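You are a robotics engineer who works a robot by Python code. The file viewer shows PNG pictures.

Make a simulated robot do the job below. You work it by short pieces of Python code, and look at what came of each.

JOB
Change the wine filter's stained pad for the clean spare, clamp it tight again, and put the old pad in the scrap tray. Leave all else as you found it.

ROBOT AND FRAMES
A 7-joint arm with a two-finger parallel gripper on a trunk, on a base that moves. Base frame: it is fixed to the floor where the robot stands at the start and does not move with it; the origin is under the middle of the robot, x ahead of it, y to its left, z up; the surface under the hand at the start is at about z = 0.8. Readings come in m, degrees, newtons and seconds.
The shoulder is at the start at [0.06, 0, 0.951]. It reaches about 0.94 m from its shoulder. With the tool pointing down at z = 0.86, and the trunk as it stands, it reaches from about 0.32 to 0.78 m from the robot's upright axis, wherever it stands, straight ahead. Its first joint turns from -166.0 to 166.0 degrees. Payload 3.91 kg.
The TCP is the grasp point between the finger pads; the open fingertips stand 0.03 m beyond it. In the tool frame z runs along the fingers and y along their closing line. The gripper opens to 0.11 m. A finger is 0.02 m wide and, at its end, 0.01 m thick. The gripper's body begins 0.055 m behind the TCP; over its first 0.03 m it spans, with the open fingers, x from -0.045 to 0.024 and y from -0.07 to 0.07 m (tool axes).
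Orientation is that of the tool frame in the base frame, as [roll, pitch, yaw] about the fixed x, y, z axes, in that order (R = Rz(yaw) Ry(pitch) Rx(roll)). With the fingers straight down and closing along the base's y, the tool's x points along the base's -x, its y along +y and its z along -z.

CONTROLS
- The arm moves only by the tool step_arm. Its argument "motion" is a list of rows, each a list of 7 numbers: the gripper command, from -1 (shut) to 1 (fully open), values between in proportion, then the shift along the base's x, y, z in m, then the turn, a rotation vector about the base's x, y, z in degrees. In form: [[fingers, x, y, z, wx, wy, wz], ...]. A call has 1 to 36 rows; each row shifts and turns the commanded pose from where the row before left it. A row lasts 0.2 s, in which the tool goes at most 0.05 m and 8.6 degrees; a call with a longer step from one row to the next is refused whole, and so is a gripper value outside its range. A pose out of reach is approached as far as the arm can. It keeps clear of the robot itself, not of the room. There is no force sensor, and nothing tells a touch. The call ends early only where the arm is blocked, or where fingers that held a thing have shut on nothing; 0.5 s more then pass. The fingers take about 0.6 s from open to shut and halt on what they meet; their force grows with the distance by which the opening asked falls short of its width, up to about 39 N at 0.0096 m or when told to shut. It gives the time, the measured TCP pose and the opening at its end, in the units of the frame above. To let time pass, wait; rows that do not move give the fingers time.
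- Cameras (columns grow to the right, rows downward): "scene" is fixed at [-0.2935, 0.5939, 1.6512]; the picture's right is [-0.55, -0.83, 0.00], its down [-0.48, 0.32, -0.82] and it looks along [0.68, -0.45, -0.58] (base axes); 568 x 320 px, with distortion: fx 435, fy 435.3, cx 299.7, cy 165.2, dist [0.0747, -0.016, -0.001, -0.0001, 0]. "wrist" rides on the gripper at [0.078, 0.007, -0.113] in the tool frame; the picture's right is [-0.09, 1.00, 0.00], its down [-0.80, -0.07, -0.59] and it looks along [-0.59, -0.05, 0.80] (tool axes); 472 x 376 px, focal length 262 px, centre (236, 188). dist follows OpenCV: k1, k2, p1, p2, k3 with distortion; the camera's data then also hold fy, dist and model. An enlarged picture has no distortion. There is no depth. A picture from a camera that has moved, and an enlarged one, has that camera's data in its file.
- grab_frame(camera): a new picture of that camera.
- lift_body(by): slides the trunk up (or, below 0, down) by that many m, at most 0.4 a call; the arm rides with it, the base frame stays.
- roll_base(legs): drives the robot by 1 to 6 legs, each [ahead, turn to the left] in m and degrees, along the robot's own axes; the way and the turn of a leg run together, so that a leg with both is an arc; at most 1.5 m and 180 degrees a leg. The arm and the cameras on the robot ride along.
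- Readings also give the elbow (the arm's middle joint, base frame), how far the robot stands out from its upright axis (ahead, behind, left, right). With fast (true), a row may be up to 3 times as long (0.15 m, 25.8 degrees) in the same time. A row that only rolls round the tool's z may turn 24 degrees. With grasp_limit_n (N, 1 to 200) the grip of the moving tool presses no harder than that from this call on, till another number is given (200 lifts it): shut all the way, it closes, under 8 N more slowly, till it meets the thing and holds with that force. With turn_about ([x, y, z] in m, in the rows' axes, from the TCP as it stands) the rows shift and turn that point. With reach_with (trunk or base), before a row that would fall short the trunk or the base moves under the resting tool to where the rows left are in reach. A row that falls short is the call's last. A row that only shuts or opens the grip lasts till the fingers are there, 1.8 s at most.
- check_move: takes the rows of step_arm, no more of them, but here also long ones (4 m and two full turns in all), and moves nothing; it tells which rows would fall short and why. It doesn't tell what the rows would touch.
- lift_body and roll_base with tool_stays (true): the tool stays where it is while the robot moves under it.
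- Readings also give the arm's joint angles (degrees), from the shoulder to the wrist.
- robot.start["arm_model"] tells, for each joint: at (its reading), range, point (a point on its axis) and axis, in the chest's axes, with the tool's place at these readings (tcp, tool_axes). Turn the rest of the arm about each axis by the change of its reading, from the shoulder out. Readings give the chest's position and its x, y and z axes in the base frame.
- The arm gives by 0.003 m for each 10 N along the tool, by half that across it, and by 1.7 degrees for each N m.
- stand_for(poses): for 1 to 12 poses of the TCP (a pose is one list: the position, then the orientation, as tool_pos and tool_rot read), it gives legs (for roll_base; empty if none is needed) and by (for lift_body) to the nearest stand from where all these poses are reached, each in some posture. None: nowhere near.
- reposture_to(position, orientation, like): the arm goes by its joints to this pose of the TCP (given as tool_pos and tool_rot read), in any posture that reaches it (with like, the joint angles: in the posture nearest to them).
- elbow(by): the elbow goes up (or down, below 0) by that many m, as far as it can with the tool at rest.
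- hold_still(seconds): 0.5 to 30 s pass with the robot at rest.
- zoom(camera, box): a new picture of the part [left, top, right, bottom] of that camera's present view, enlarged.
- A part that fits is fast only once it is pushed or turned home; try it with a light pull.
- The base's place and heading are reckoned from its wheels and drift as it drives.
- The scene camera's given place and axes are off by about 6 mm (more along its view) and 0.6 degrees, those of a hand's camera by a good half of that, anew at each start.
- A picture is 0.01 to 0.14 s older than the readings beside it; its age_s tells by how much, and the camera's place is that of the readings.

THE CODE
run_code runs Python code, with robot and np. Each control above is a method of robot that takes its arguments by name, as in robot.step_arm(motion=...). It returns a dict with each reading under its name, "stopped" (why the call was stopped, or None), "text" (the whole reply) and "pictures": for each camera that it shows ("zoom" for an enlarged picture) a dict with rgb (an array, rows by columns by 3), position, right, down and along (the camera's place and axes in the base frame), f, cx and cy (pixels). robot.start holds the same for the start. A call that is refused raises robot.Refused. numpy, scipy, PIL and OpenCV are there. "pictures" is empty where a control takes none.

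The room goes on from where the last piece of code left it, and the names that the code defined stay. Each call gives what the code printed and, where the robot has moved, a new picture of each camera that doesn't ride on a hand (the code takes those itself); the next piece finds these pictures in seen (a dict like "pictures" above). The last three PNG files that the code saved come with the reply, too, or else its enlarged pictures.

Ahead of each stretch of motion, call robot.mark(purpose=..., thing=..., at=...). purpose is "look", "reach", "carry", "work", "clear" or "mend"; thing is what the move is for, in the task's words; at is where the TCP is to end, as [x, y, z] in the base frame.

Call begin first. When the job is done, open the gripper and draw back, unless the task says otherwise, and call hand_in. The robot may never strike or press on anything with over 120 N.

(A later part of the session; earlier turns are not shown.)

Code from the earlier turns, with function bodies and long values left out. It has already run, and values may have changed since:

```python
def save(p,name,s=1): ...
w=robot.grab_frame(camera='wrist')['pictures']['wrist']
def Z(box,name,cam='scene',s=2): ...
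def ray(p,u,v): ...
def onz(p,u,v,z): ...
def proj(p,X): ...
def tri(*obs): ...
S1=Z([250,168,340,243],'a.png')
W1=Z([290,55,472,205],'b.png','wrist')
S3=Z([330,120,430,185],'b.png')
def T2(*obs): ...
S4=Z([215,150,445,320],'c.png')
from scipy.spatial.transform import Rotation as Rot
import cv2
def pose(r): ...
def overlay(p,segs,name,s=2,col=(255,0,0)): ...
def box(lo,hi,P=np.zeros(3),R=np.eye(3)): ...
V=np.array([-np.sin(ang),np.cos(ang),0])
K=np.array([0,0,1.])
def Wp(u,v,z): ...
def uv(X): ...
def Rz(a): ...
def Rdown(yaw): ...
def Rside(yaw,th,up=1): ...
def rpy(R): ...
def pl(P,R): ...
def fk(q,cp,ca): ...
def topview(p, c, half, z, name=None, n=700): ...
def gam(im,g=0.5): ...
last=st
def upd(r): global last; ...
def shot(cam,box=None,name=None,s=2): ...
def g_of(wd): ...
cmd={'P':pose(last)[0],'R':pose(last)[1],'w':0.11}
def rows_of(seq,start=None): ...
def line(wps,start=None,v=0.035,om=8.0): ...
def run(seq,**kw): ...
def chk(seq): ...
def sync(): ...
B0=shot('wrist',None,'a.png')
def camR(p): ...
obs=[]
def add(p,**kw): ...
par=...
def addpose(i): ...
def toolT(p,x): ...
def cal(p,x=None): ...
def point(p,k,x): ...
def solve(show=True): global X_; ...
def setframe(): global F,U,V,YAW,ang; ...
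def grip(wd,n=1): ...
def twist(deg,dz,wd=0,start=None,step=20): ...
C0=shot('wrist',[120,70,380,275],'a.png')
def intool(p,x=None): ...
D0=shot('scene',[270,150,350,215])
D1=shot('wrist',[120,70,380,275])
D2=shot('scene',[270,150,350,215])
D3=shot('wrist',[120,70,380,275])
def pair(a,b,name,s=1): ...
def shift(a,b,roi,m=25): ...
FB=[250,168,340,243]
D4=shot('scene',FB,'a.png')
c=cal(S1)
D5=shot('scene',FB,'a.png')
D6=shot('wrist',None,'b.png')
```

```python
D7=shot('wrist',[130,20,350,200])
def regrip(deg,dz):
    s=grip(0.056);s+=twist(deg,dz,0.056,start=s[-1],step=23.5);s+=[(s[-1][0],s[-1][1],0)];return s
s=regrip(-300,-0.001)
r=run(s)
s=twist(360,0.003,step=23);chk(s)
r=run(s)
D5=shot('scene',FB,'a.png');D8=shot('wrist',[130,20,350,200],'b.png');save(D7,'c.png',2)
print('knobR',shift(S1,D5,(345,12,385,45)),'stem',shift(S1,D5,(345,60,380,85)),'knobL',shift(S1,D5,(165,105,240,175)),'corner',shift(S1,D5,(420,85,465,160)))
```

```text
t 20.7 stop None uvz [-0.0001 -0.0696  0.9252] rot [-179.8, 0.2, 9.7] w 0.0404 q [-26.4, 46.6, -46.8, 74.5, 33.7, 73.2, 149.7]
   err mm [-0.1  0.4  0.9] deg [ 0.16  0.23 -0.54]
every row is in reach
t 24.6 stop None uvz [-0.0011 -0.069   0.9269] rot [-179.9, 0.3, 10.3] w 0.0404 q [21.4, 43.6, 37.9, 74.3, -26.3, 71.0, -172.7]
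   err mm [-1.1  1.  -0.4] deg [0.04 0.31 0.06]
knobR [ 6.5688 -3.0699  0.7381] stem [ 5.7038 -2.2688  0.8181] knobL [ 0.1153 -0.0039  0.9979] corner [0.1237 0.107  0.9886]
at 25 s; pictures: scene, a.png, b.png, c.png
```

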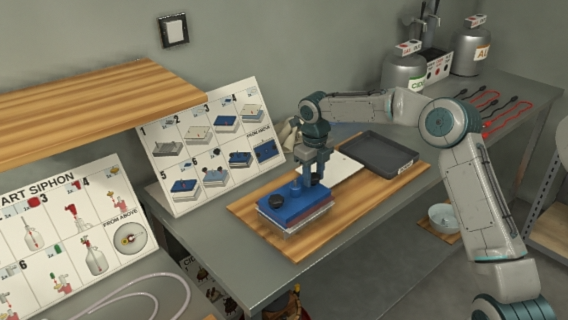

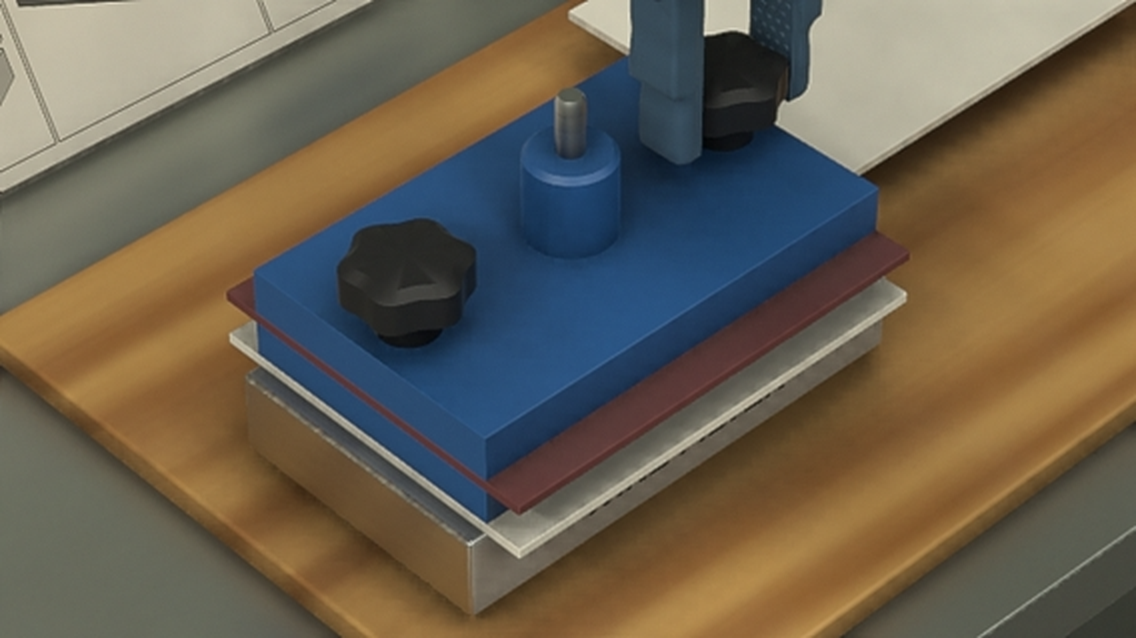

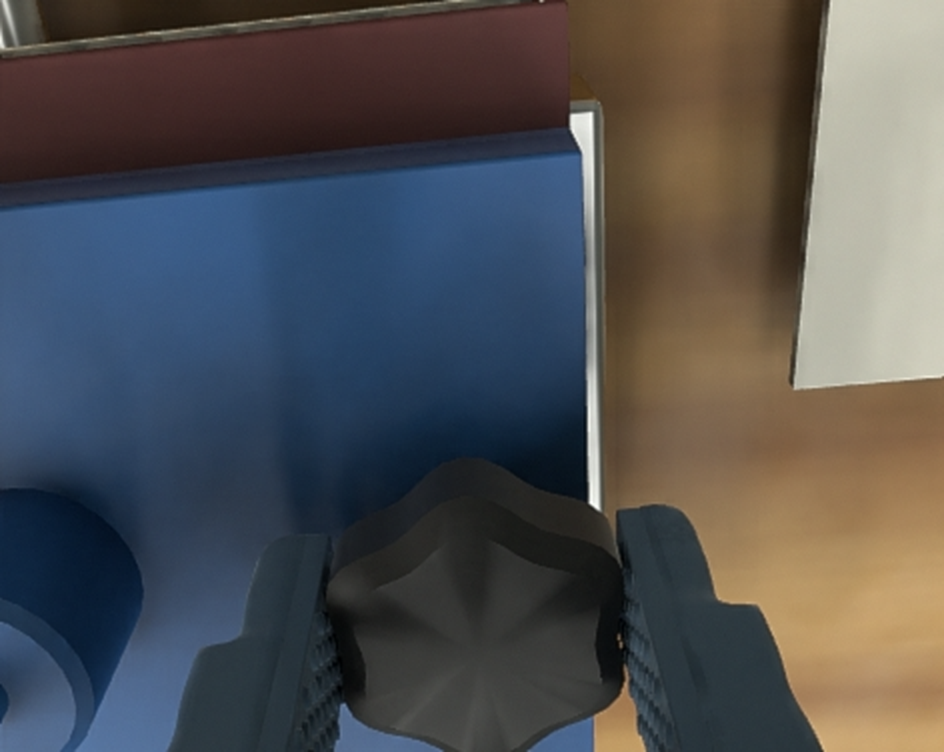

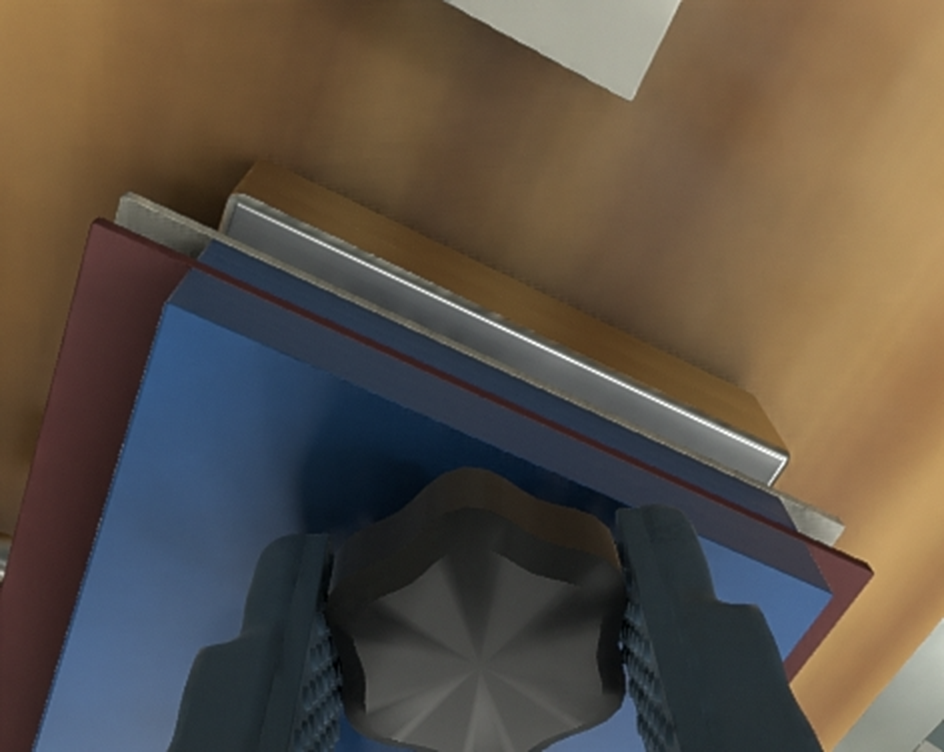

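```python
def rep(p): print('knobR mm',shift(S1,p,(356,12,375,45))[:2]/1.217,'stem',shift(S1,p,(354,60,380,85))[:2]/1.217,'knobL',shift(S1,p,(165,105,240,175)),'corner',shift(S1,p,(420,85,465,160)))
rep(D5)
r=run(regrip(-360,-0.002))
r=run(twist(300,0.003,step=23))
D5=shot('scene',FB,'a.png');rep(D5)
```

```text
knobR mm [-0.6346 -2.2077] stem [-0.2417 -1.8205] knobL [ 0.1153 -0.0039  0.9979] corner [0.1237 0.107  0.9886]
t 29.6 stop None uvz [-0.001  -0.0692  0.927 ] rot [-179.6, 0.0, 9.9] w 0.0404 q [-22.4, 43.9, -38.7, 74.3, 27.7, 71.2, 153.1]
   err mm [-1.   0.8  1.7] deg [ 0.39  0.07 -0.34]
t 32.9 stop None uvz [ 0.0005 -0.0687  0.9282] rot [-179.7, 0.1, -50.0] w 0.0404 q [15.3, 40.7, 26.4, 74.6, -17.8, 68.5, -117.8]
   err mm [ 0.5  1.3 -0.1] deg [ 0.27 -0.16 -0.24]
knobR mm [-0.0362 -3.2673] stem [ 1.4628 -3.0622] knobL [ 0.1843 -0.0203  0.9978] corner [0.1843 0.0425 0.9916]
at 33 s; pictures: scene, a.png
```

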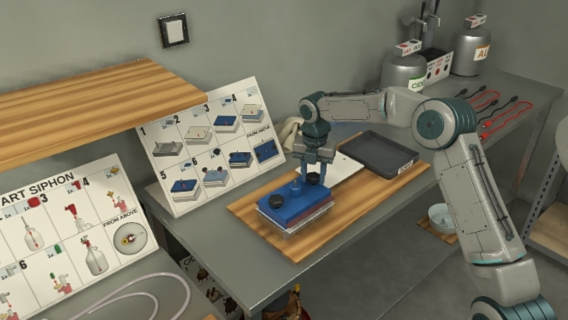

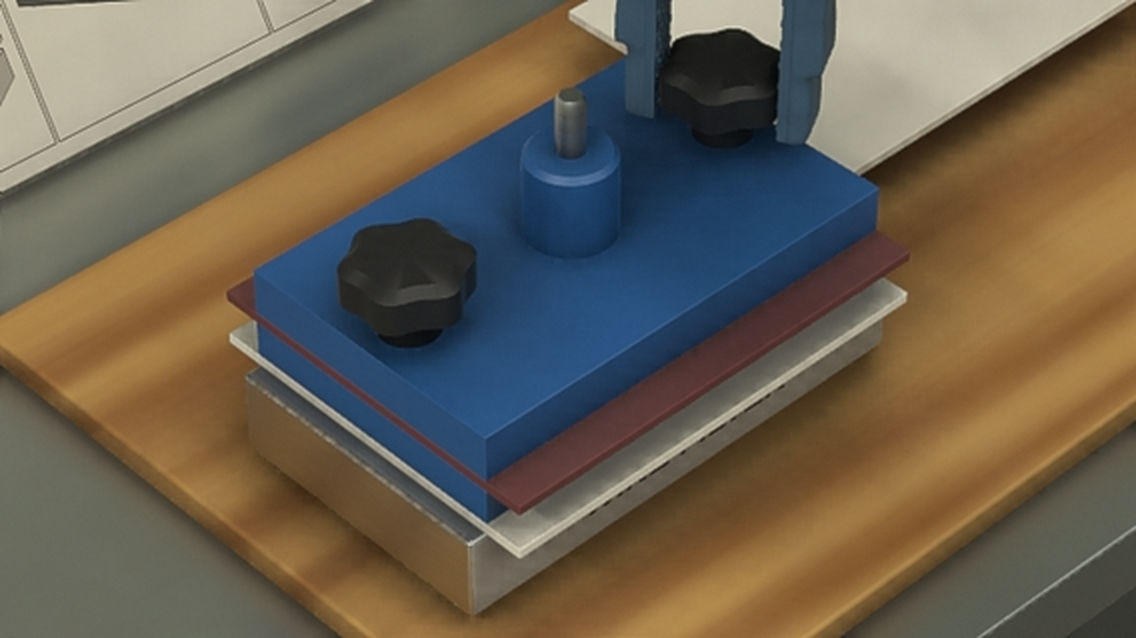

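```python
r=run(regrip(-300,-0.003))
r=run(twist(300,0.003,step=23))
D5=shot('scene',FB,'a.png');rep(D5)
```

```text
t 37.3 stop None uvz [-0.0003 -0.0695  0.9257] rot [-179.6, 0.0, 9.7] w 0.0404 q [-22.0, 43.5, -37.7, 74.7, 26.8, 70.8, 153.7]
   err mm [-0.3  0.5  0.4] deg [ 0.39  0.07 -0.54]
t 40.5 stop None uvz [-0.0009 -0.0696  0.9275] rot [-179.6, 0.1, -49.9] w 0.0404 q [14.6, 40.4, 25.3, 74.8, -17.0, 68.2, -118.3]
   err mm [-0.9  0.4 -0.8] deg [ 0.33 -0.24 -0.14]
knobR mm [ 0.0121 -4.3311] stem [ 1.5938 -3.9331] knobL [ 0.2351 -0.018   0.9975] corner [0.172  0.0289 0.9923]
at 41 s; pictures: scene, a.png
```

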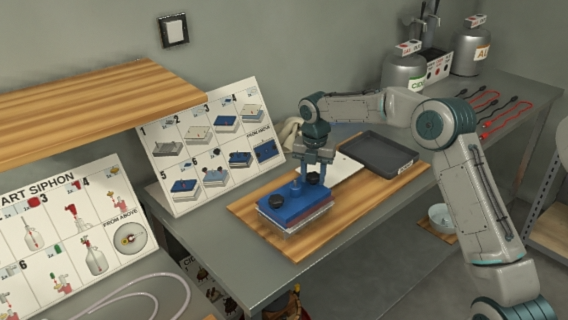

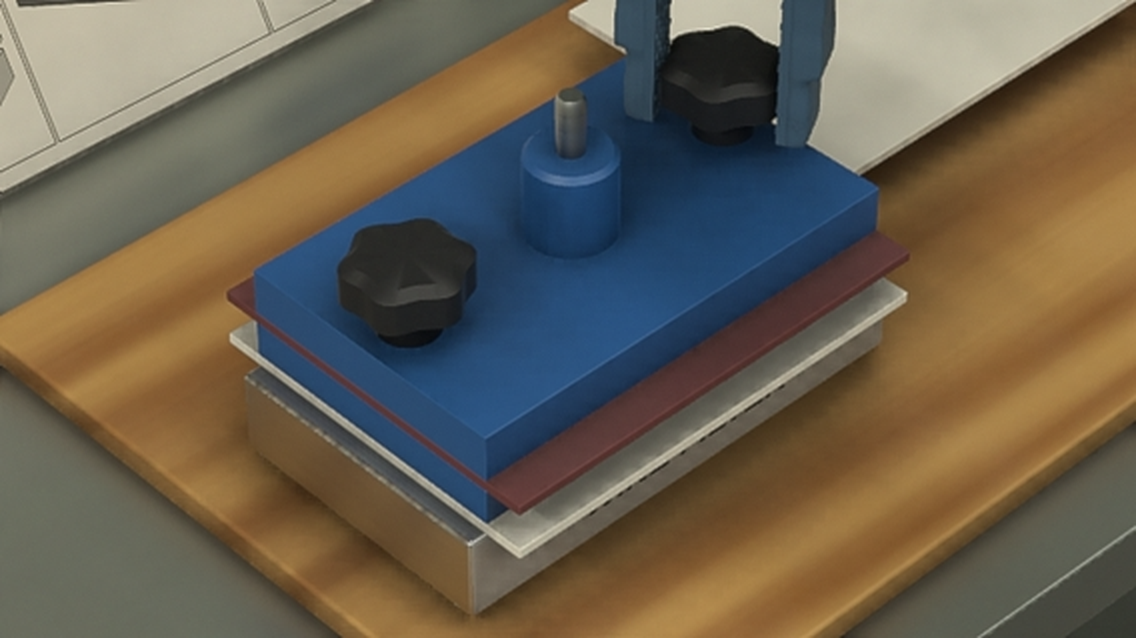

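```python
tot=1260
for k in range(3):
    r=run(regrip(-300,-0.0025)+twist(300,0.0035,start=regrip(-300,-0.0025)[-1],step=23));tot+=300
    D5=shot('scene',FB,'a.png');rep(D5)
    rise=-shift(S1,D5,(356,12,375,45))[1]/1.217;print(tot,'rise',rise,'thread',tot/360*1.25)
    if r['stopped'] or abs(rise-tot/360*1.25)>0.35: break
```

```text
t 47.6 stop None uvz [ 0.0005 -0.0684  0.9303] rot [179.8, 0.2, -49.7] w 0.0404 q [15.2, 40.9, 26.6, 73.8, -18.1, 69.6, -117.8]
   err mm [0.5 1.6 1. ] deg [0.02 0.28 0.06]
knobR mm [ 0.0198 -7.1712] stem [-20.5423  17.1457] knobL [ 0.28   -0.0047  0.9973] corner [0.2242 0.0665 0.9919]
1560 rise 7.171171800759158 thread 5.416666666666666
at 48 s; pictures: scene, a.png
```

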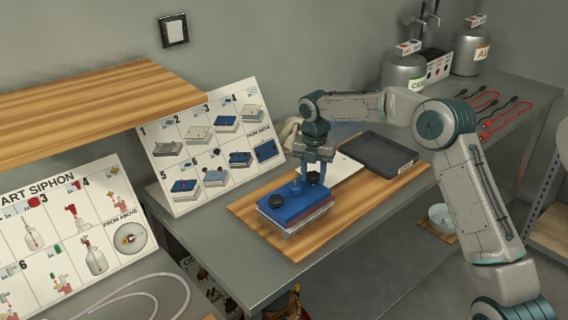

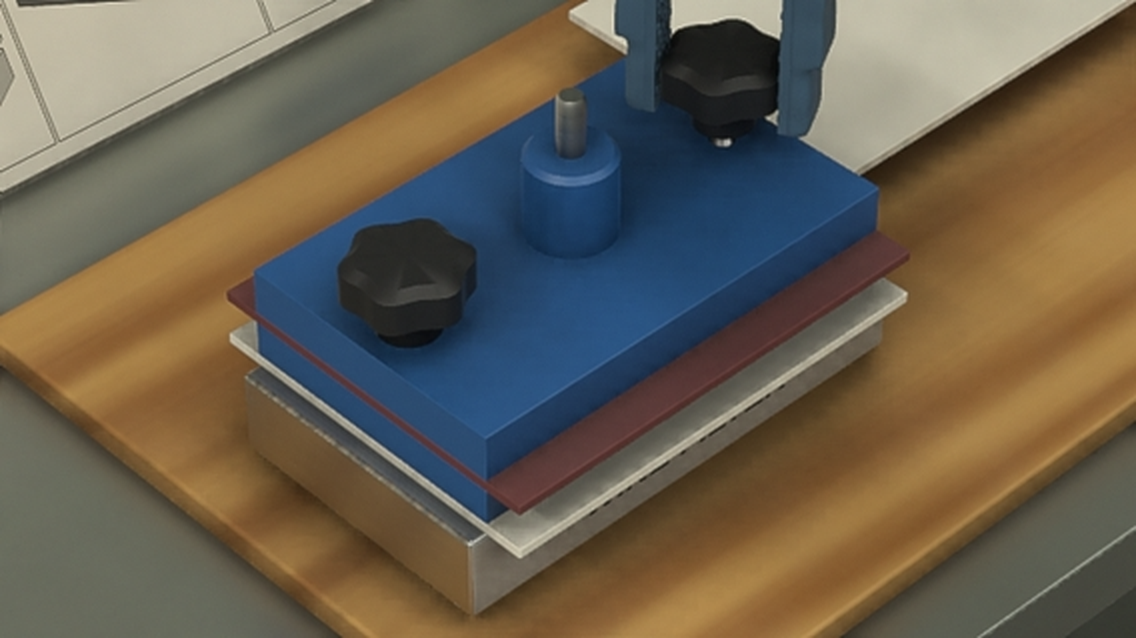

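```python
def toolT(p,x):
    P,R=p['tool']
    k='p%s'%p.get('pid')
    if k in x: P=P+x[k][:3];R=Rot.from_rotvec(x[k][3:]).as_matrix()@R
    if p.get('pid')==0 and 'odo' in x: Q=Rz(np.degrees(x['odo'][2]));P=Q@P+np.r_[x['odo'][:2],0];R=Q@R
    return P,R
def addpose(i): par['p%d'%i]=([0]*6,[.0005]*3+[.0017]*3)
C0['pid']=4;D3['pid']=5;D6['pid']=D7['pid']=6;D8['pid']=7
for i in range(8): addpose(i)
add(D7,c_fr=(168,302),c_nr=(831,596),r_fr=(93,224),r_nr=(872,575),w_fr=(121,198),w_nr=(845,527),s_nl=(633,100))
add(D8,c_fr=(581,152),s_nl=(795,389));add(C0,c_nr=(553,533),s_nl=(728,173),kR=(455,397))
f=lambda a,b:((a-708)/1.5*2,b/1.5*2)
add(D3,c_nr=f(793,207),r_nr=f(753,152),s_hr=f(1112,403))
add(D6,b_fl=(60,405));add(B0,b_nl=(215,421));add(S4,b_nl=(441,424),b_fl=(177,214),b_nr=(948,57));add(W1,b_fl=(767,695));add(S3,b_nr=(1062,441));add(w,b_nr=(79,260))
par['b_fl']=([.6366,.2231,.811],1);par['b_nl']=([.346,.171,.811],1);par['b_nr']=([.4535,-.434,.812],1)
solve();print(np.degrees(X_['F'][2]),np.degrees(X_['S'][2]))
print('base bottom nr',T2((cal(S1),881,341),(cal(W1),118,275),(cal(D7),748,393)))
```

```text
wt [ 0.0039 -0.0023 -0.002 ] +- [0.0004 0.0002 0.0007]
wr [-0.0006  0.0067  0.001 ] +- [0.001  0.0015 0.0019]
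st [ 0.005  -0.0039 -0.0048] +- [0.0024 0.0024 0.0021]
sr [-0.0045  0.0024 -0.0048] +- [0.0009 0.0012 0.002 ]
odo [ 0.0009 -0.0001  0.0016] +- [0.0007 0.0012 0.0022]
F [0.4934 0.0772 0.1802] +- [0.0003 0.0004 0.0021]
S [ 0.6017 -0.1266  0.1806  0.8351] +- [0.0005 0.0005 0.0023 0.0008]
dim [0.0877 0.0546 0.0697 0.07  ] +- [0.0002 0.0002 0.0002 0.0002]
z [0.887  0.8689 0.8511 0.941  0.9142] +- [0.0007 0.0007 0.0008 0.0007 0.0009]
g [ 0.0231  0.0252  0.046  -0.0637] +- [0.0002 0.0001 0.0002 0.0006]
f [0.0095 0.0007 0.03  ] +- [0.0002 0.0002 0.0005]
p0 [ 0.     -0.     -0.0011  0.0009  0.002   0.    ] +- [0.0005 0.0005 0.0004 0.0012 0.0014 0.0017]
p1 [-0.0004 -0.0004  0.0001  0.0005 -0.     -0.    ] +- [0.0005 0.0005 0.0004 0.0016 0.0016 0.0016]
p2 [-0.0004  0.0004 -0.0001  0.0012 -0.      0.0027] +- [0.0003 0.0003 0.0003 0.0014 0.0012 0.0015]
p3 [-0.0001  0.0012  0.0013  0.0003  0.0015 -0.0011] +- [0.0003 0.0003 0.0004 0.0013 0.0016 0.0013]
p4 [ 0.0004  0.      0.0001 -0.0002 -0.0004  0.0004] +- [0.0004 0.0003 0.0004 0.0016 0.0017 0.0016]
p5 [-0.     -0.0004  0.0009 -0.007  -0.0012 -0.0079] +- [0.0003 0.0005 0.0007 0.0054 0.0018 0.0059]
p6 [-0.0001 -0.0008 -0.0006 -0.0009  0.0007  0.0023] +- [0.0003 0.0003 0.0004 0.0016 0.0016 0.0015]
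p7 [ 0.0008  0.0002 -0.0003  0.0005 -0.0004  0.0002] +- [0.0003 0.0003 0.0005 0.0016 0.0016 0.0016]
b_fl [0.6374 0.2255 0.811 ] +- [0.0009 0.001  0.0011]
b_nl [0.3455 0.1722 0.8104] +- [0.001  0.0009 0.0011]
b_nr [ 0.4547 -0.4346  0.8125] +- [0.002  0.0027 0.0023]
rms 17.89792941616876 [('r_nr', 0, 'scene', array([ 0.3, -2.3])), ('s_hr', 5, 'wrist', array([-148.8,  212.2]))]
10.321848942594558 10.347997754804458
base bottom nr (array([ 0.4576, -0.025 ,  0.8156]), [0.0008, 0.001, 0.0009])
at 48 s; pictures: none, as the robot has not moved
```

```python
obs[:]=[(p,('s_hl' if (p is D3 and k=='s_hr') else k),m) for p,k,m in obs]
solve(False);print(X_['F'],X_['z'],X_['wt'],X_['wr'],X_['b_fl'],X_['b_nl'],X_['b_nr']);setframe()
print(uv(pose(last)[0]))
KR=Wp(-.05,-.155,.8475)
robot.mark(purpose='carry',thing='right clamp knob',at=[float(x) for x in KR])
sync();Pc,Rc=cmd['P'],cmd['R']
r=run(line([(Pc+K*0.016,Rz(-14)@Rc,0,0.008),(Wp(-.045,-.15,.94),Rdown(YAW+40),0),(KR+K*0.008,Rdown(YAW),0)]))
E0=shot('scene',[270,150,370,225],'a.png');E1=shot('wrist',None,'b.png')
```

```text
rms 0.6235823040112716 [('r_nr', 0, 'scene', array([ 0.1, -2.3]))]
[0.4936 0.0772 0.1794] [0.8874 0.8693 0.8515 0.9414 0.9146] [ 0.0036 -0.0024 -0.0022] [-0.0009  0.008   0.0004] [0.6375 0.225  0.8114] [0.346  0.1721 0.8108] [ 0.4542 -0.4342  0.8131]
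[ 0.     -0.0695  0.9303]
t 51.3 stop None uvz [-0.0511 -0.1577  0.8533] rot [-179.6, -0.2, -170.0] w 0.0404 q [8.5, 39.3, -0.4, 86.2, -0.1, 54.6, -18.4]
   err mm [-1.1 -2.7 -2.2] deg [-0.43  0.13 -0.28]
at 51 s; pictures: scene, a.png, b.png
```

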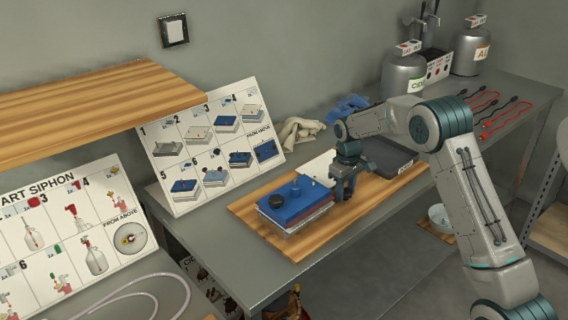

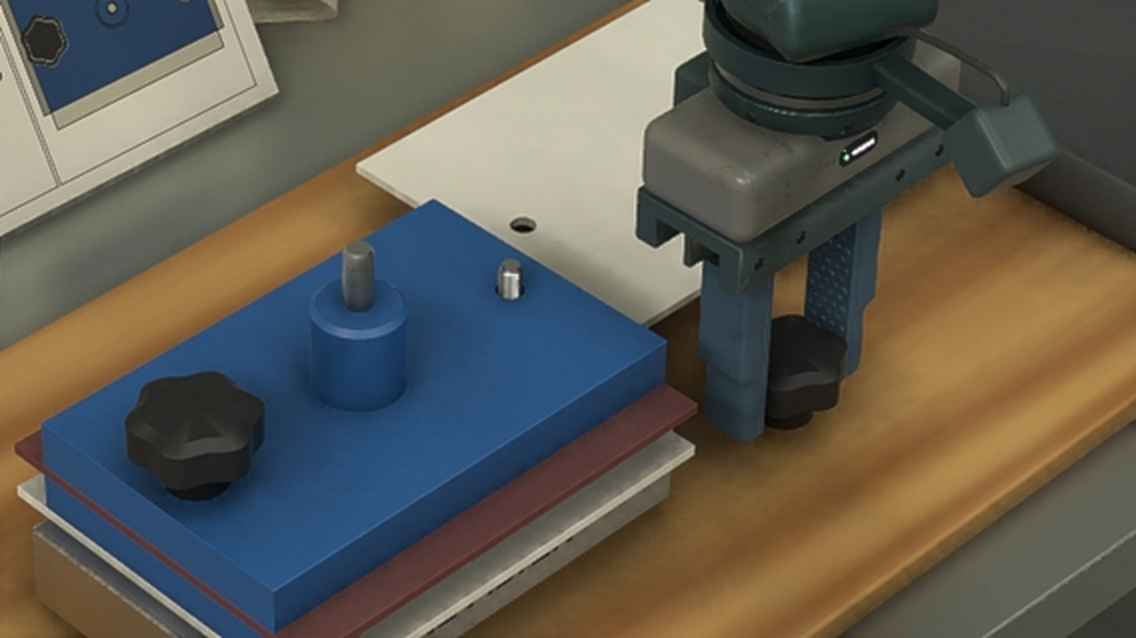

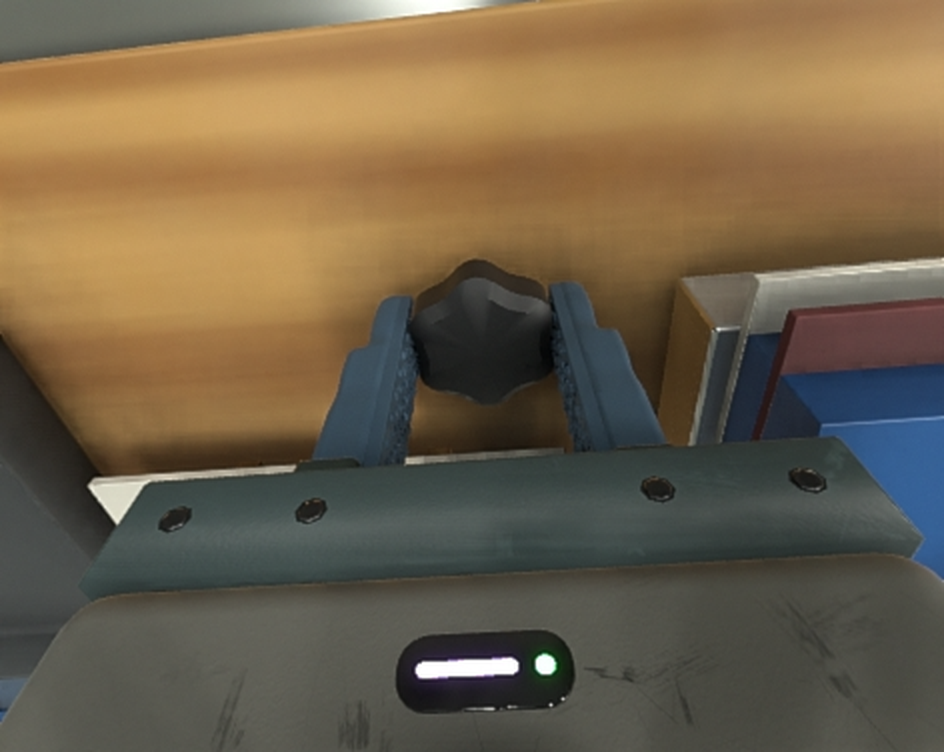

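```python
sync()
r=run(line([(cmd['P']-K*0.0063,Rdown(YAW),0,0.003)]))
E2=shot('scene',[270,150,370,225],'a.png');E3=shot('wrist',[30,170,230,290],'b.png');E4=shot('wrist',[310,110,472,240],'c.png')
print(shift(E0,E2,(385,155,425,218)))
```

```text
t 52.2 stop None uvz [-0.0495 -0.1587  0.8487] rot [-180.0, 0.2, -170.0] w 0.0404 q [8.9, 39.5, -0.1, 86.6, 0.2, 53.8, -18.9]
   err mm [ 1.6 -1.   1.7] deg [ 0.04 -0.2  -0.28]
[0.0452 4.7419 0.9873]
at 52 s; pictures: scene, a.png, b.png, c.png
```

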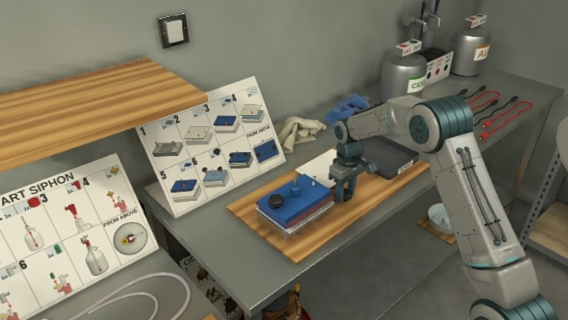

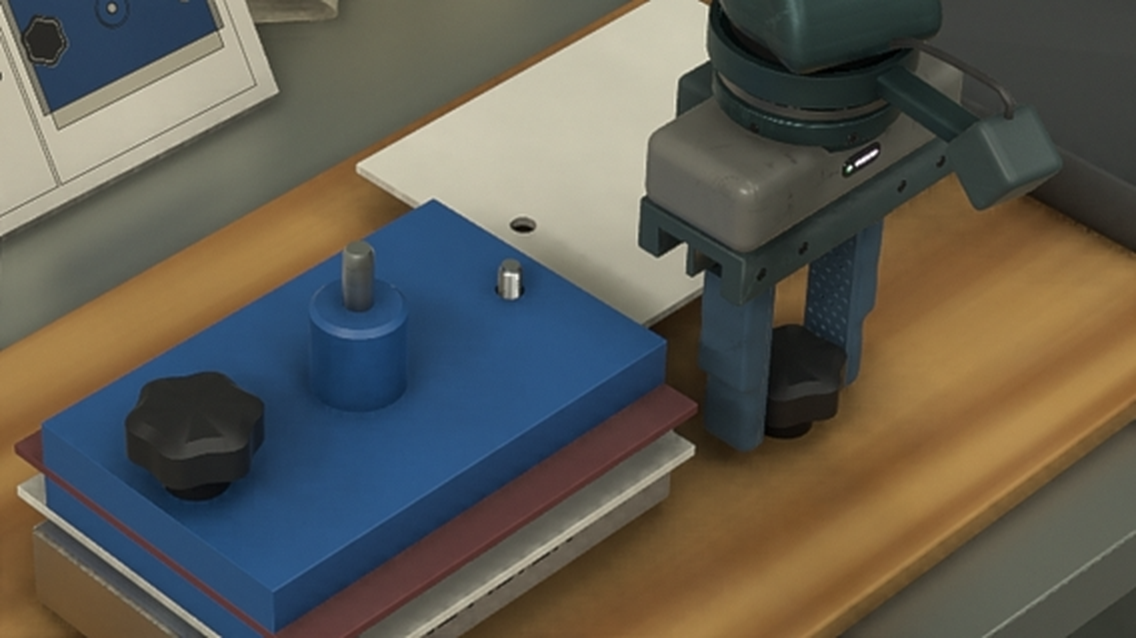

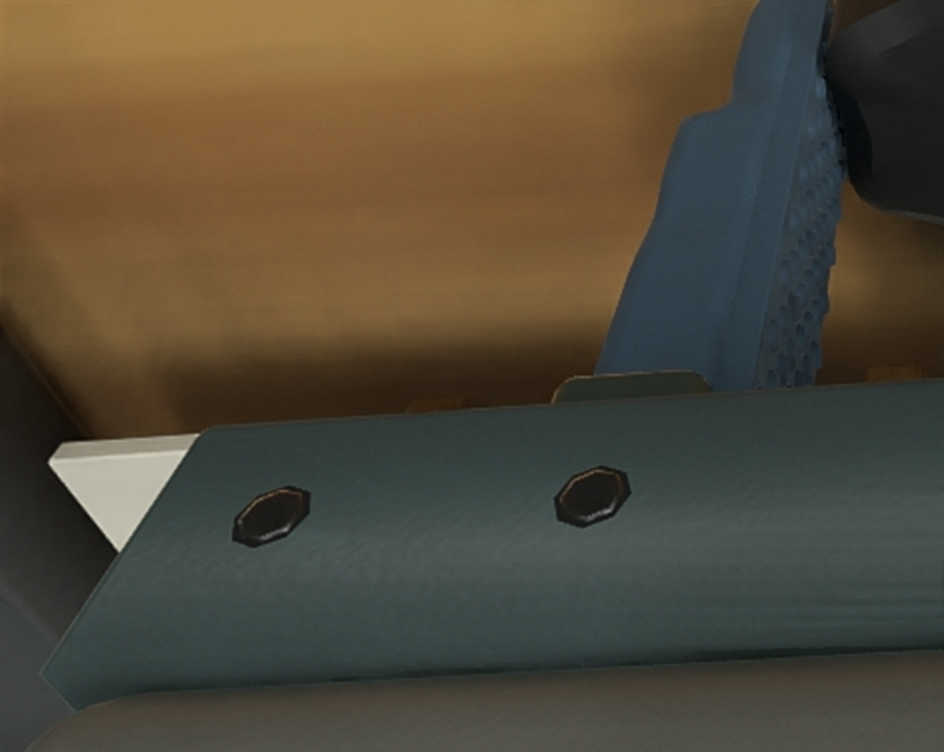

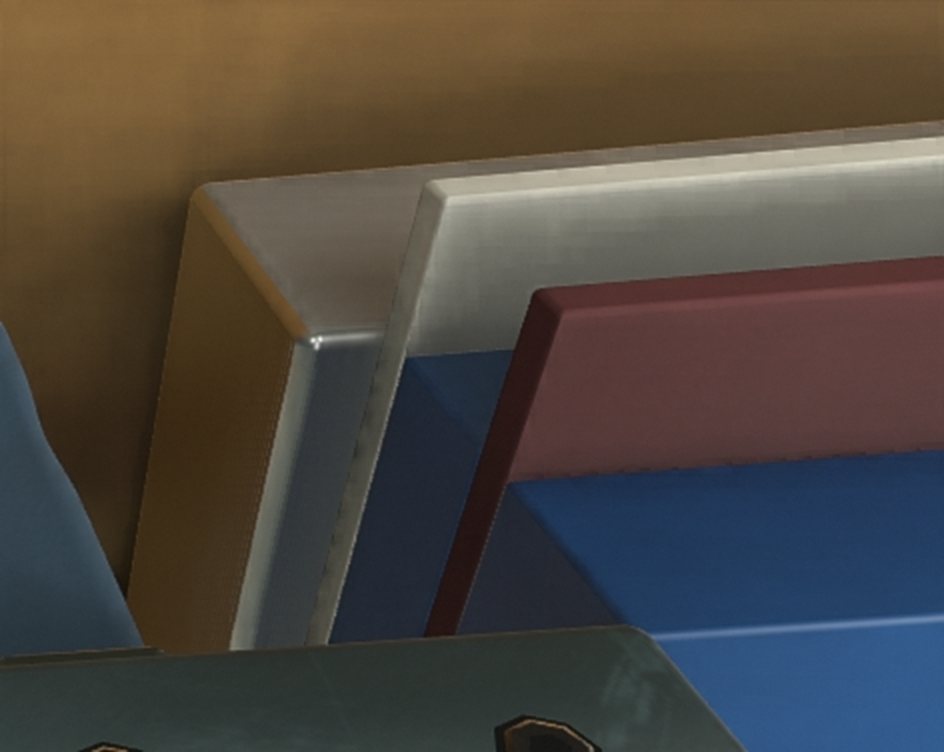

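```python
c=cal(E3)
for q in [(408,403),(463,398),(868,370),(922,366)]: print(uv(onz(c,q[0]/2,q[1]/2,.8125)))
print(uv(onz(c,48/2,462/2,.8355)))
KR=pose(last)[0].copy();KR_R=pose(last)[1]
from scipy.interpolate import PchipInterpolator
def curve(pts,R1,w1,n=None,v=0.035,om=8.3,rv=None,r0=0.0,r1=1.0,start=None):
    # smooth path through pts, turning between the fractions r0..r1 of the time
    P,R,wd=(cmd['P'],cmd['R'],cmd['w']) if start is None else start
    Q=np.array([P]+list(pts));s=np.r_[0,np.cumsum(np.linalg.norm(np.diff(Q,axis=0),axis=1))]
    f=PchipInterpolator(s/s[-1],uv(Q))
    if rv is None: rv=Rot.from_matrix(R1@R.T).as_rotvec(degrees=True)
    rv=np.array(rv,float)
    if n is None: n=int(np.ceil(max(1.3*s[-1]/v,np.linalg.norm(rv)/om/(r1-r0))))
    seq=[]
    for i in range(1,n+1):
        t=i/n;e=0.5*t+0.5*(3*t*t-2*t**3);a=np.clip((t-r0)/(r1-r0),0,1)
        seq.append((Wp(*f(e)),Rot.from_rotvec(rv*a,degrees=True).as_matrix()@R,wd+(w1-wd)*a))
    if R1 is not None:
        dr=Rot.from_matrix(R1@seq[-1][1].T).as_rotvec()
        seq=[(p,Rot.from_rotvec(dr*(i+1)/n).as_matrix()@r_,x) for i,(p,r_,x) in enumerate(seq)]
    return seq
robot.mark(purpose='clear',thing='right clamp knob',at=[float(x) for x in KR+K*0.03])
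r=run(grip(0.056))
robot.mark(purpose='reach',thing='left clamp knob',at=[float(x) for x in Wp(0,.07,.923)])
s=curve([KR+K*0.04,Wp(-.05,-.125,.955),Wp(-.04,0,.985),Wp(0,.07,.958)],Rdown(YAW-180),0.056,rv=[0,0,-180],r0=0.1)
chk(s);print(len(s))
r=run(s)
G0=shot('wrist',None,'a.png');E5=shot('scene',[270,150,370,225],'b.png')
print(uv(onz(cal(G0),*proj(cal(G0),Wp(0,.07,.9146)),.9146)),proj(cal(G0),Wp(0,.07,.9146))*2)
```

```text
[ 0.0169 -0.267   0.8125]
[ 0.0166 -0.257   0.8125]
[ 0.0165 -0.1861  0.8125]
[ 0.0165 -0.1769  0.8125]
[ 0.0016 -0.3095  0.8355]
t 52.8 stop None uvz [-0.0495 -0.1589  0.849 ] rot [-180.0, 0.1, -170.0] w 0.0564 q [9.0, 39.5, -0.2, 86.5, 0.2, 53.8, -18.9]
   err mm [ 1.6 -1.2  2. ] deg [ 0.02 -0.1  -0.28]
every row is in reach
25
t 58.2 stop None uvz [0.0004 0.0717 0.9585] rot [179.9, 0.3, 9.9] w 0.0564 q [-33.9, 40.4, -34.5, 72.7, 22.4, 73.9, 170.0]
   err mm [0.4 1.7 0.5] deg [-0.15  0.28 -0.38]
[0.     0.07   0.9146] [486.9453 296.4745]
at 58 s; pictures: scene, a.png, b.png
```

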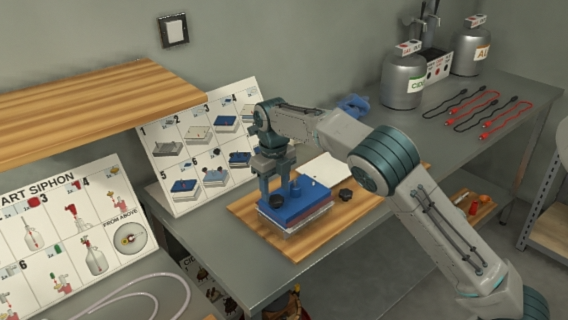

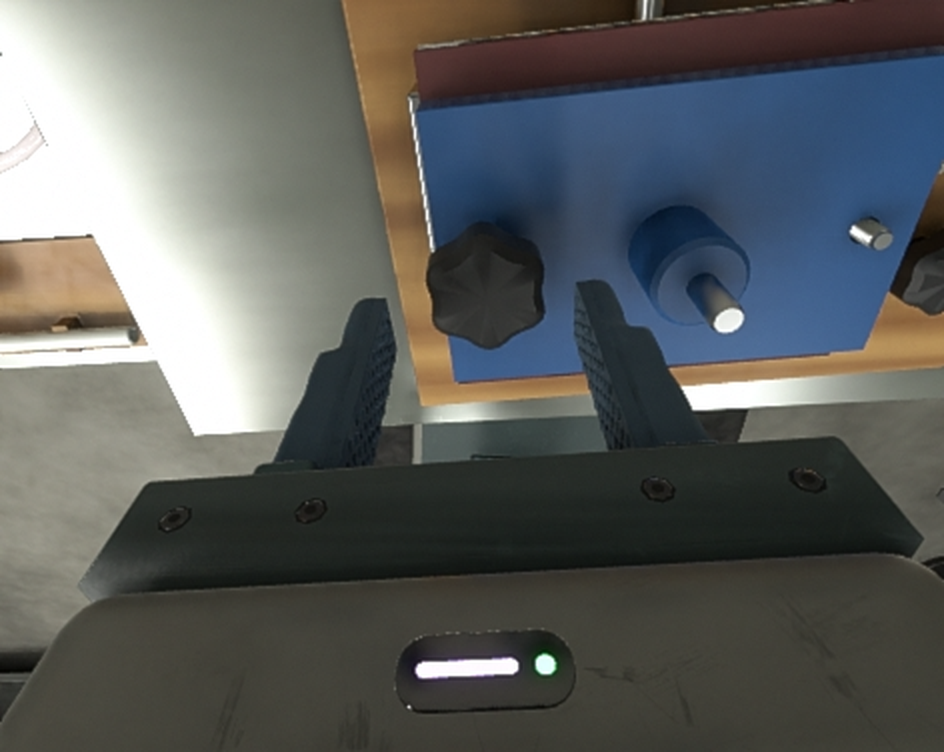

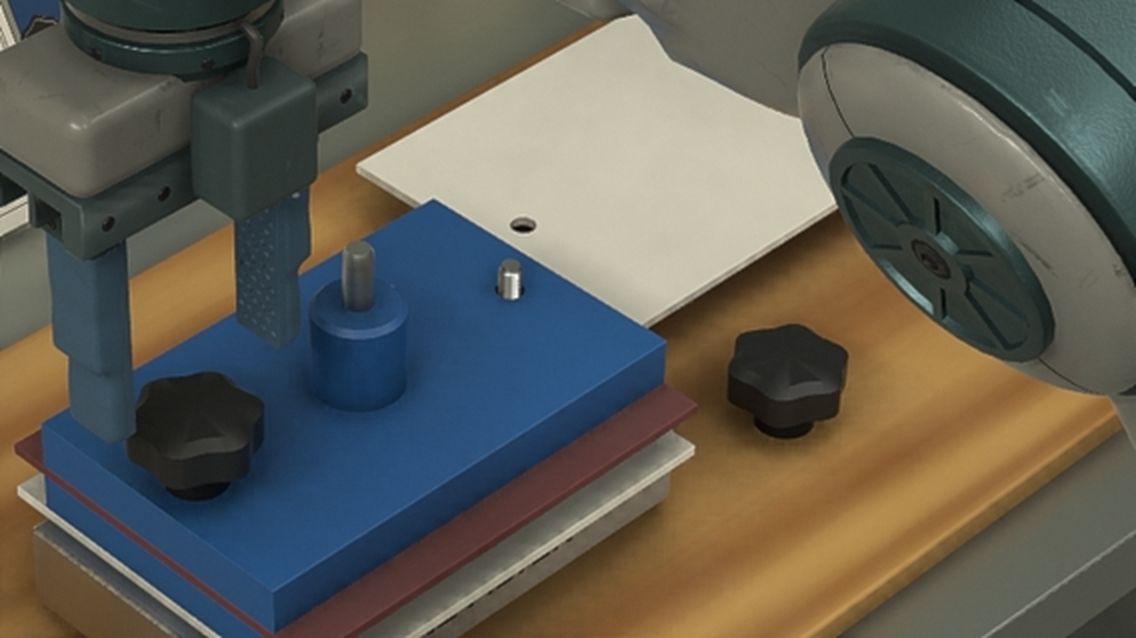

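```python
G1_=shot('wrist',[330,60,472,190]);G2_=shot('wrist',[190,10,400,210])
cmd['P']=cmd['P']+V*0.001
r=run(line([(Wp(0,.07,.9235),Rdown(YAW-180),0.056,0.012)]))
e=pose(last)[0]-Wp(0,.07,.9235);e[2]=0
robot.mark(purpose='work',thing='left clamp knob (unscrew)',at=[float(x) for x in Wp(0,.07,.931)])
if np.linalg.norm(e)>0.0008: cmd['P']=cmd['P']+0.6*e
r=run([(Wp(0,.07,.9235),Rdown(YAW-180),0.046),(Wp(0,.07,.9235),Rdown(YAW-180),0)])
r=run(twist(20,0,step=10)+twist(280,0.001,start=twist(20,0)[-1],step=23))
def repL(p):
    s_=shift(S1,p,(190,105,218,150));print('knobL mm',s_[:2]/1.27,s_[2],'corner',shift(S1,p,(420,85,465,160)),'corner nl',shift(S1,p,(225,210,275,285)));return -s_[1]/1.27
D5=shot('scene',FB,'a.png');repL(D5)
c=cal(S1);print('px per mm z',proj(c,Wp(0,.07,.915))-proj(c,Wp(0,.07,.914)))
```

```text
t 59.2 stop None uvz [0.0012 0.07   0.9273] rot [179.9, 0.3, 10.2] w 0.0564 q [-33.9, 41.7, -33.9, 75.7, 23.1, 69.7, 168.9]
   err mm [ 1.2 -0.   3.8] deg [-0.15  0.28 -0.08]
t 60.5 stop None uvz [-0.0005  0.0701  0.9274] rot [-179.7, 0.0, 10.2] w 0.0406 q [-33.8, 41.4, -33.8, 76.3, 23.4, 69.2, 168.6]
   err mm [-0.5  0.1  3.9] deg [ 0.3   0.05 -0.08]
t 64.0 stop None uvz [0.0001 0.0708 0.9291] rot [-179.8, 0.0, -49.6] w 0.0406 q [4.7, 40.6, 30.9, 76.3, -21.0, 68.5, -102.4]
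   err mm [0.1 0.8 4.6] deg [ 0.13 -0.15  0.12]
knobL mm [-0.8992 -0.9821] 0.9802051782608032 corner [ 0.0605 -0.0127  0.9686] corner nl [ 0.2969 -0.0563  0.9925]
px per mm z [-0.0419 -1.2526]
at 64 s; pictures: scene, a.png
```

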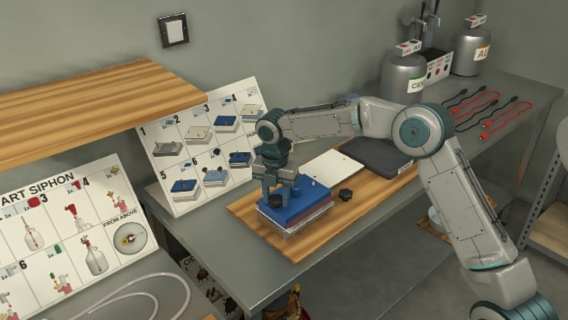

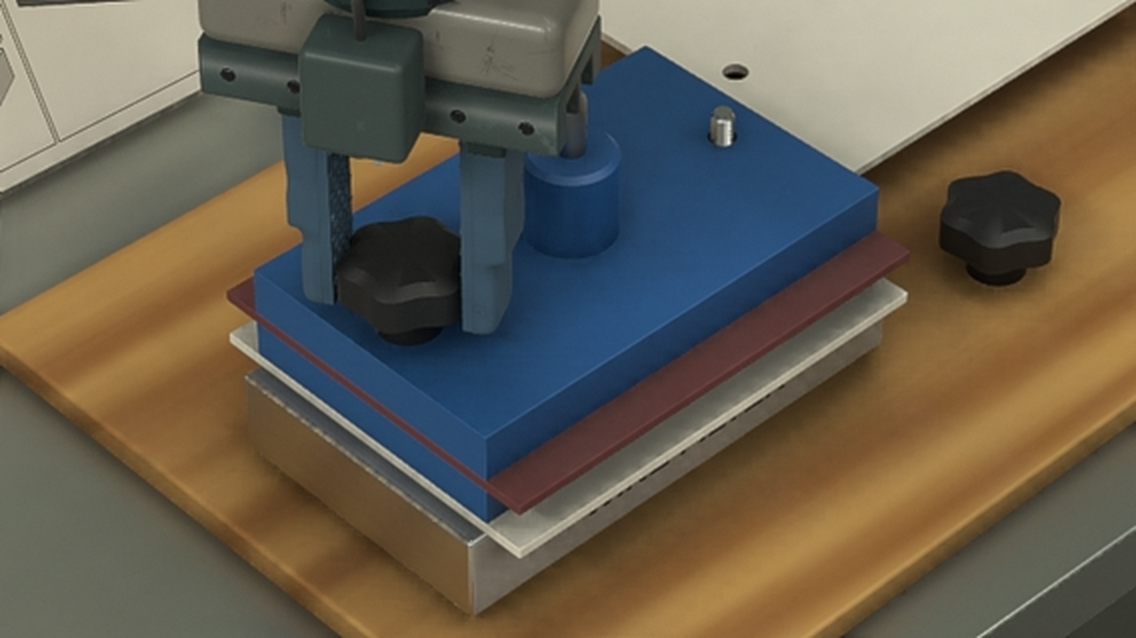

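```python
cmd['P']=cmd['P']+K*0.002
tot=300
for k in range(4):
    a=regrip(-300,-0.002 if k==0 else 0)
    r=run(a+twist(300,0.0035 if k==3 else 0.00105,start=a[-1],step=23));tot+=300
    D5=shot('scene',FB,'a.png');rise=repL(D5);print(tot,'rise',rise,'thread',tot/360*1.25)
    if r['stopped'] or abs(rise-tot/360*1.25)>0.45: break
H0=shot('wrist',None,'b.png')
```

```text
t 71.0 stop None uvz [-0.0002  0.071   0.926 ] rot [179.9, 0.1, -49.9] w 0.0406 q [4.3, 40.8, 30.3, 76.2, -20.8, 68.6, -102.3]
   err mm [-0.2  1.   0.5] deg [ 0.01  0.14 -0.18]
knobL mm [ 0.036  -2.0693] 0.9767415523529053 corner [0.0625 0.0057 0.9684] corner nl [ 0.3061 -0.0325  0.9924]
600 rise 2.069318200659564 thread 2.0833333333333335
t 78.1 stop None uvz [0.0012 0.0699 0.9269] rot [179.9, 0.2, -49.6] w 0.0406 q [4.2, 40.7, 30.0, 76.0, -20.4, 68.8, -102.9]
   err mm [ 1.2 -0.1  0.3] deg [0.09 0.21 0.12]
knobL mm [-0.1917 -3.0621] 0.979261040687561 corner [0.0699 0.0204 0.9684] corner nl [ 0.3026 -0.0038  0.9921]
900 rise 3.062105043901233 thread 3.125
t 85.2 stop None uvz [0.0007 0.0698 0.9294] rot [-179.8, 0.1, -49.6] w 0.0406 q [4.2, 40.3, 29.9, 76.5, -20.2, 68.3, -103.0]
   err mm [ 0.7 -0.2  1.8] deg [ 0.21 -0.09  0.12]
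knobL mm [-0.4467 -3.9286] 0.9803090691566467 corner [0.0882 0.0229 0.9684] corner nl [0.3272 0.0334 0.9915]
1200 rise 3.9286331779609514 thread 4.166666666666667
t 92.5 stop None uvz [-0.0012  0.071   0.9328] rot [-180.0, -0.1, -50.1] w 0.0406 q [3.8, 40.1, 29.4, 76.1, -19.9, 68.9, -102.6]
   err mm [-1.2  1.   1.7] deg [-0.08 -0.06 -0.38]
knobL mm [ 0.7646 -6.5154] 0.9652125239372253 corner [0.138  0.0746 0.9681] corner nl [0.3458 0.0444 0.9913]
1500 rise 6.515411246479966 thread 5.208333333333334
at 92 s; pictures: scene, a.png, b.png
```

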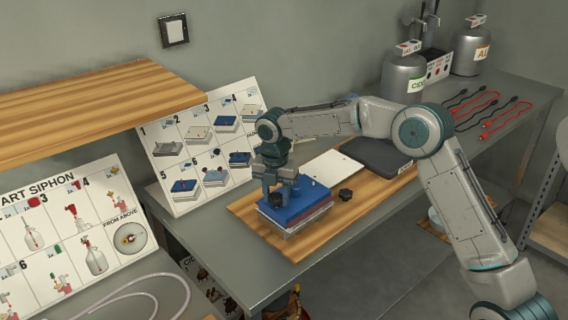

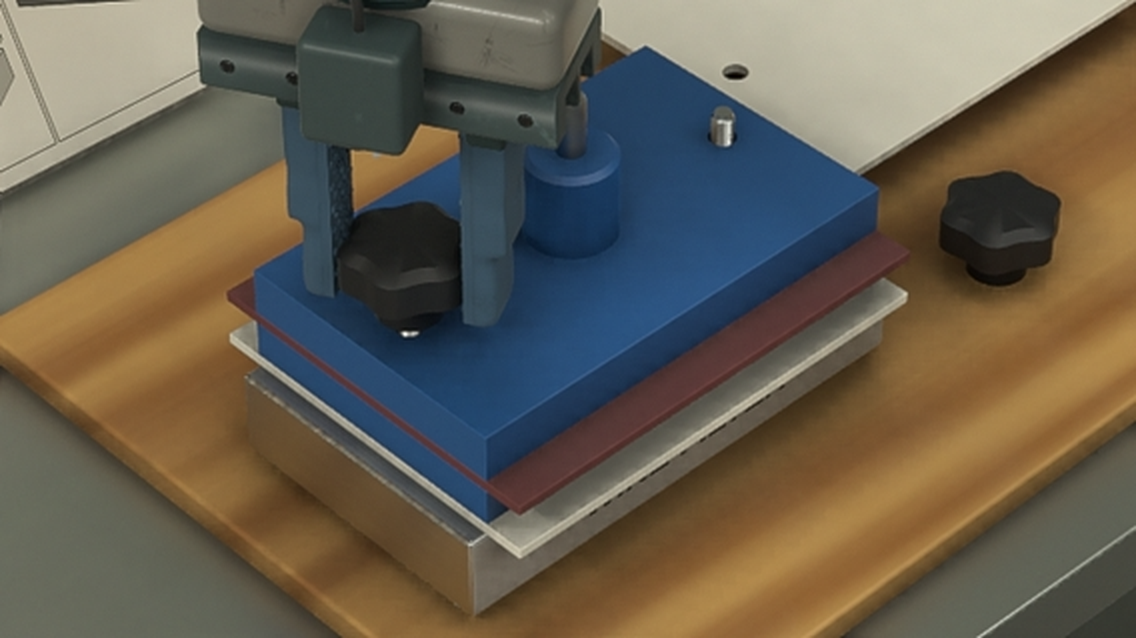

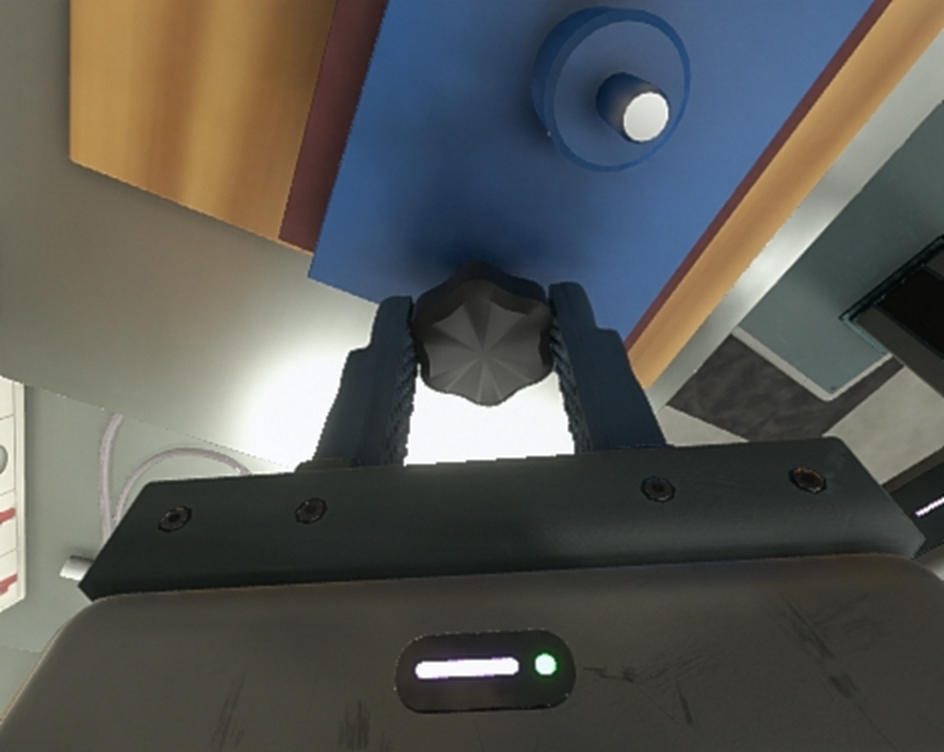

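```python
X,e=T2((cal(S4),270,598),(cal(G0),195,435));print('table corner',uv(X),e)
KL=Wp(-.09,.17,.839)
robot.mark(purpose='carry',thing='left clamp knob',at=[float(x) for x in KL])
a=line([(cmd['P']+K*0.014,Rz(-14)@cmd['R'],0,0.007)])
s=a+curve([Wp(-.02,.10,.952),Wp(-.08,.162,.925),KL+K*0.008],Rdown(YAW),0,start=a[-1])
r=run(s)
H1=shot('scene',[230,170,330,260],'a.png');H2=shot('wrist',None,'b.png')
```

```text
table corner [-0.1493  0.2845  0.7995] [0.0005, 0.0005]
t 95.9 stop None uvz [-0.09    0.1742  0.8475] rot [179.9, -0.2, -170.1] w 0.0406 q [-22.2, 33.3, 4.8, 98.6, -3.4, 48.3, 18.9]
   err mm [-0.   4.2  0.5] deg [ 0.06  0.21 -0.38]
at 96 s; pictures: scene, a.png, b.png
```

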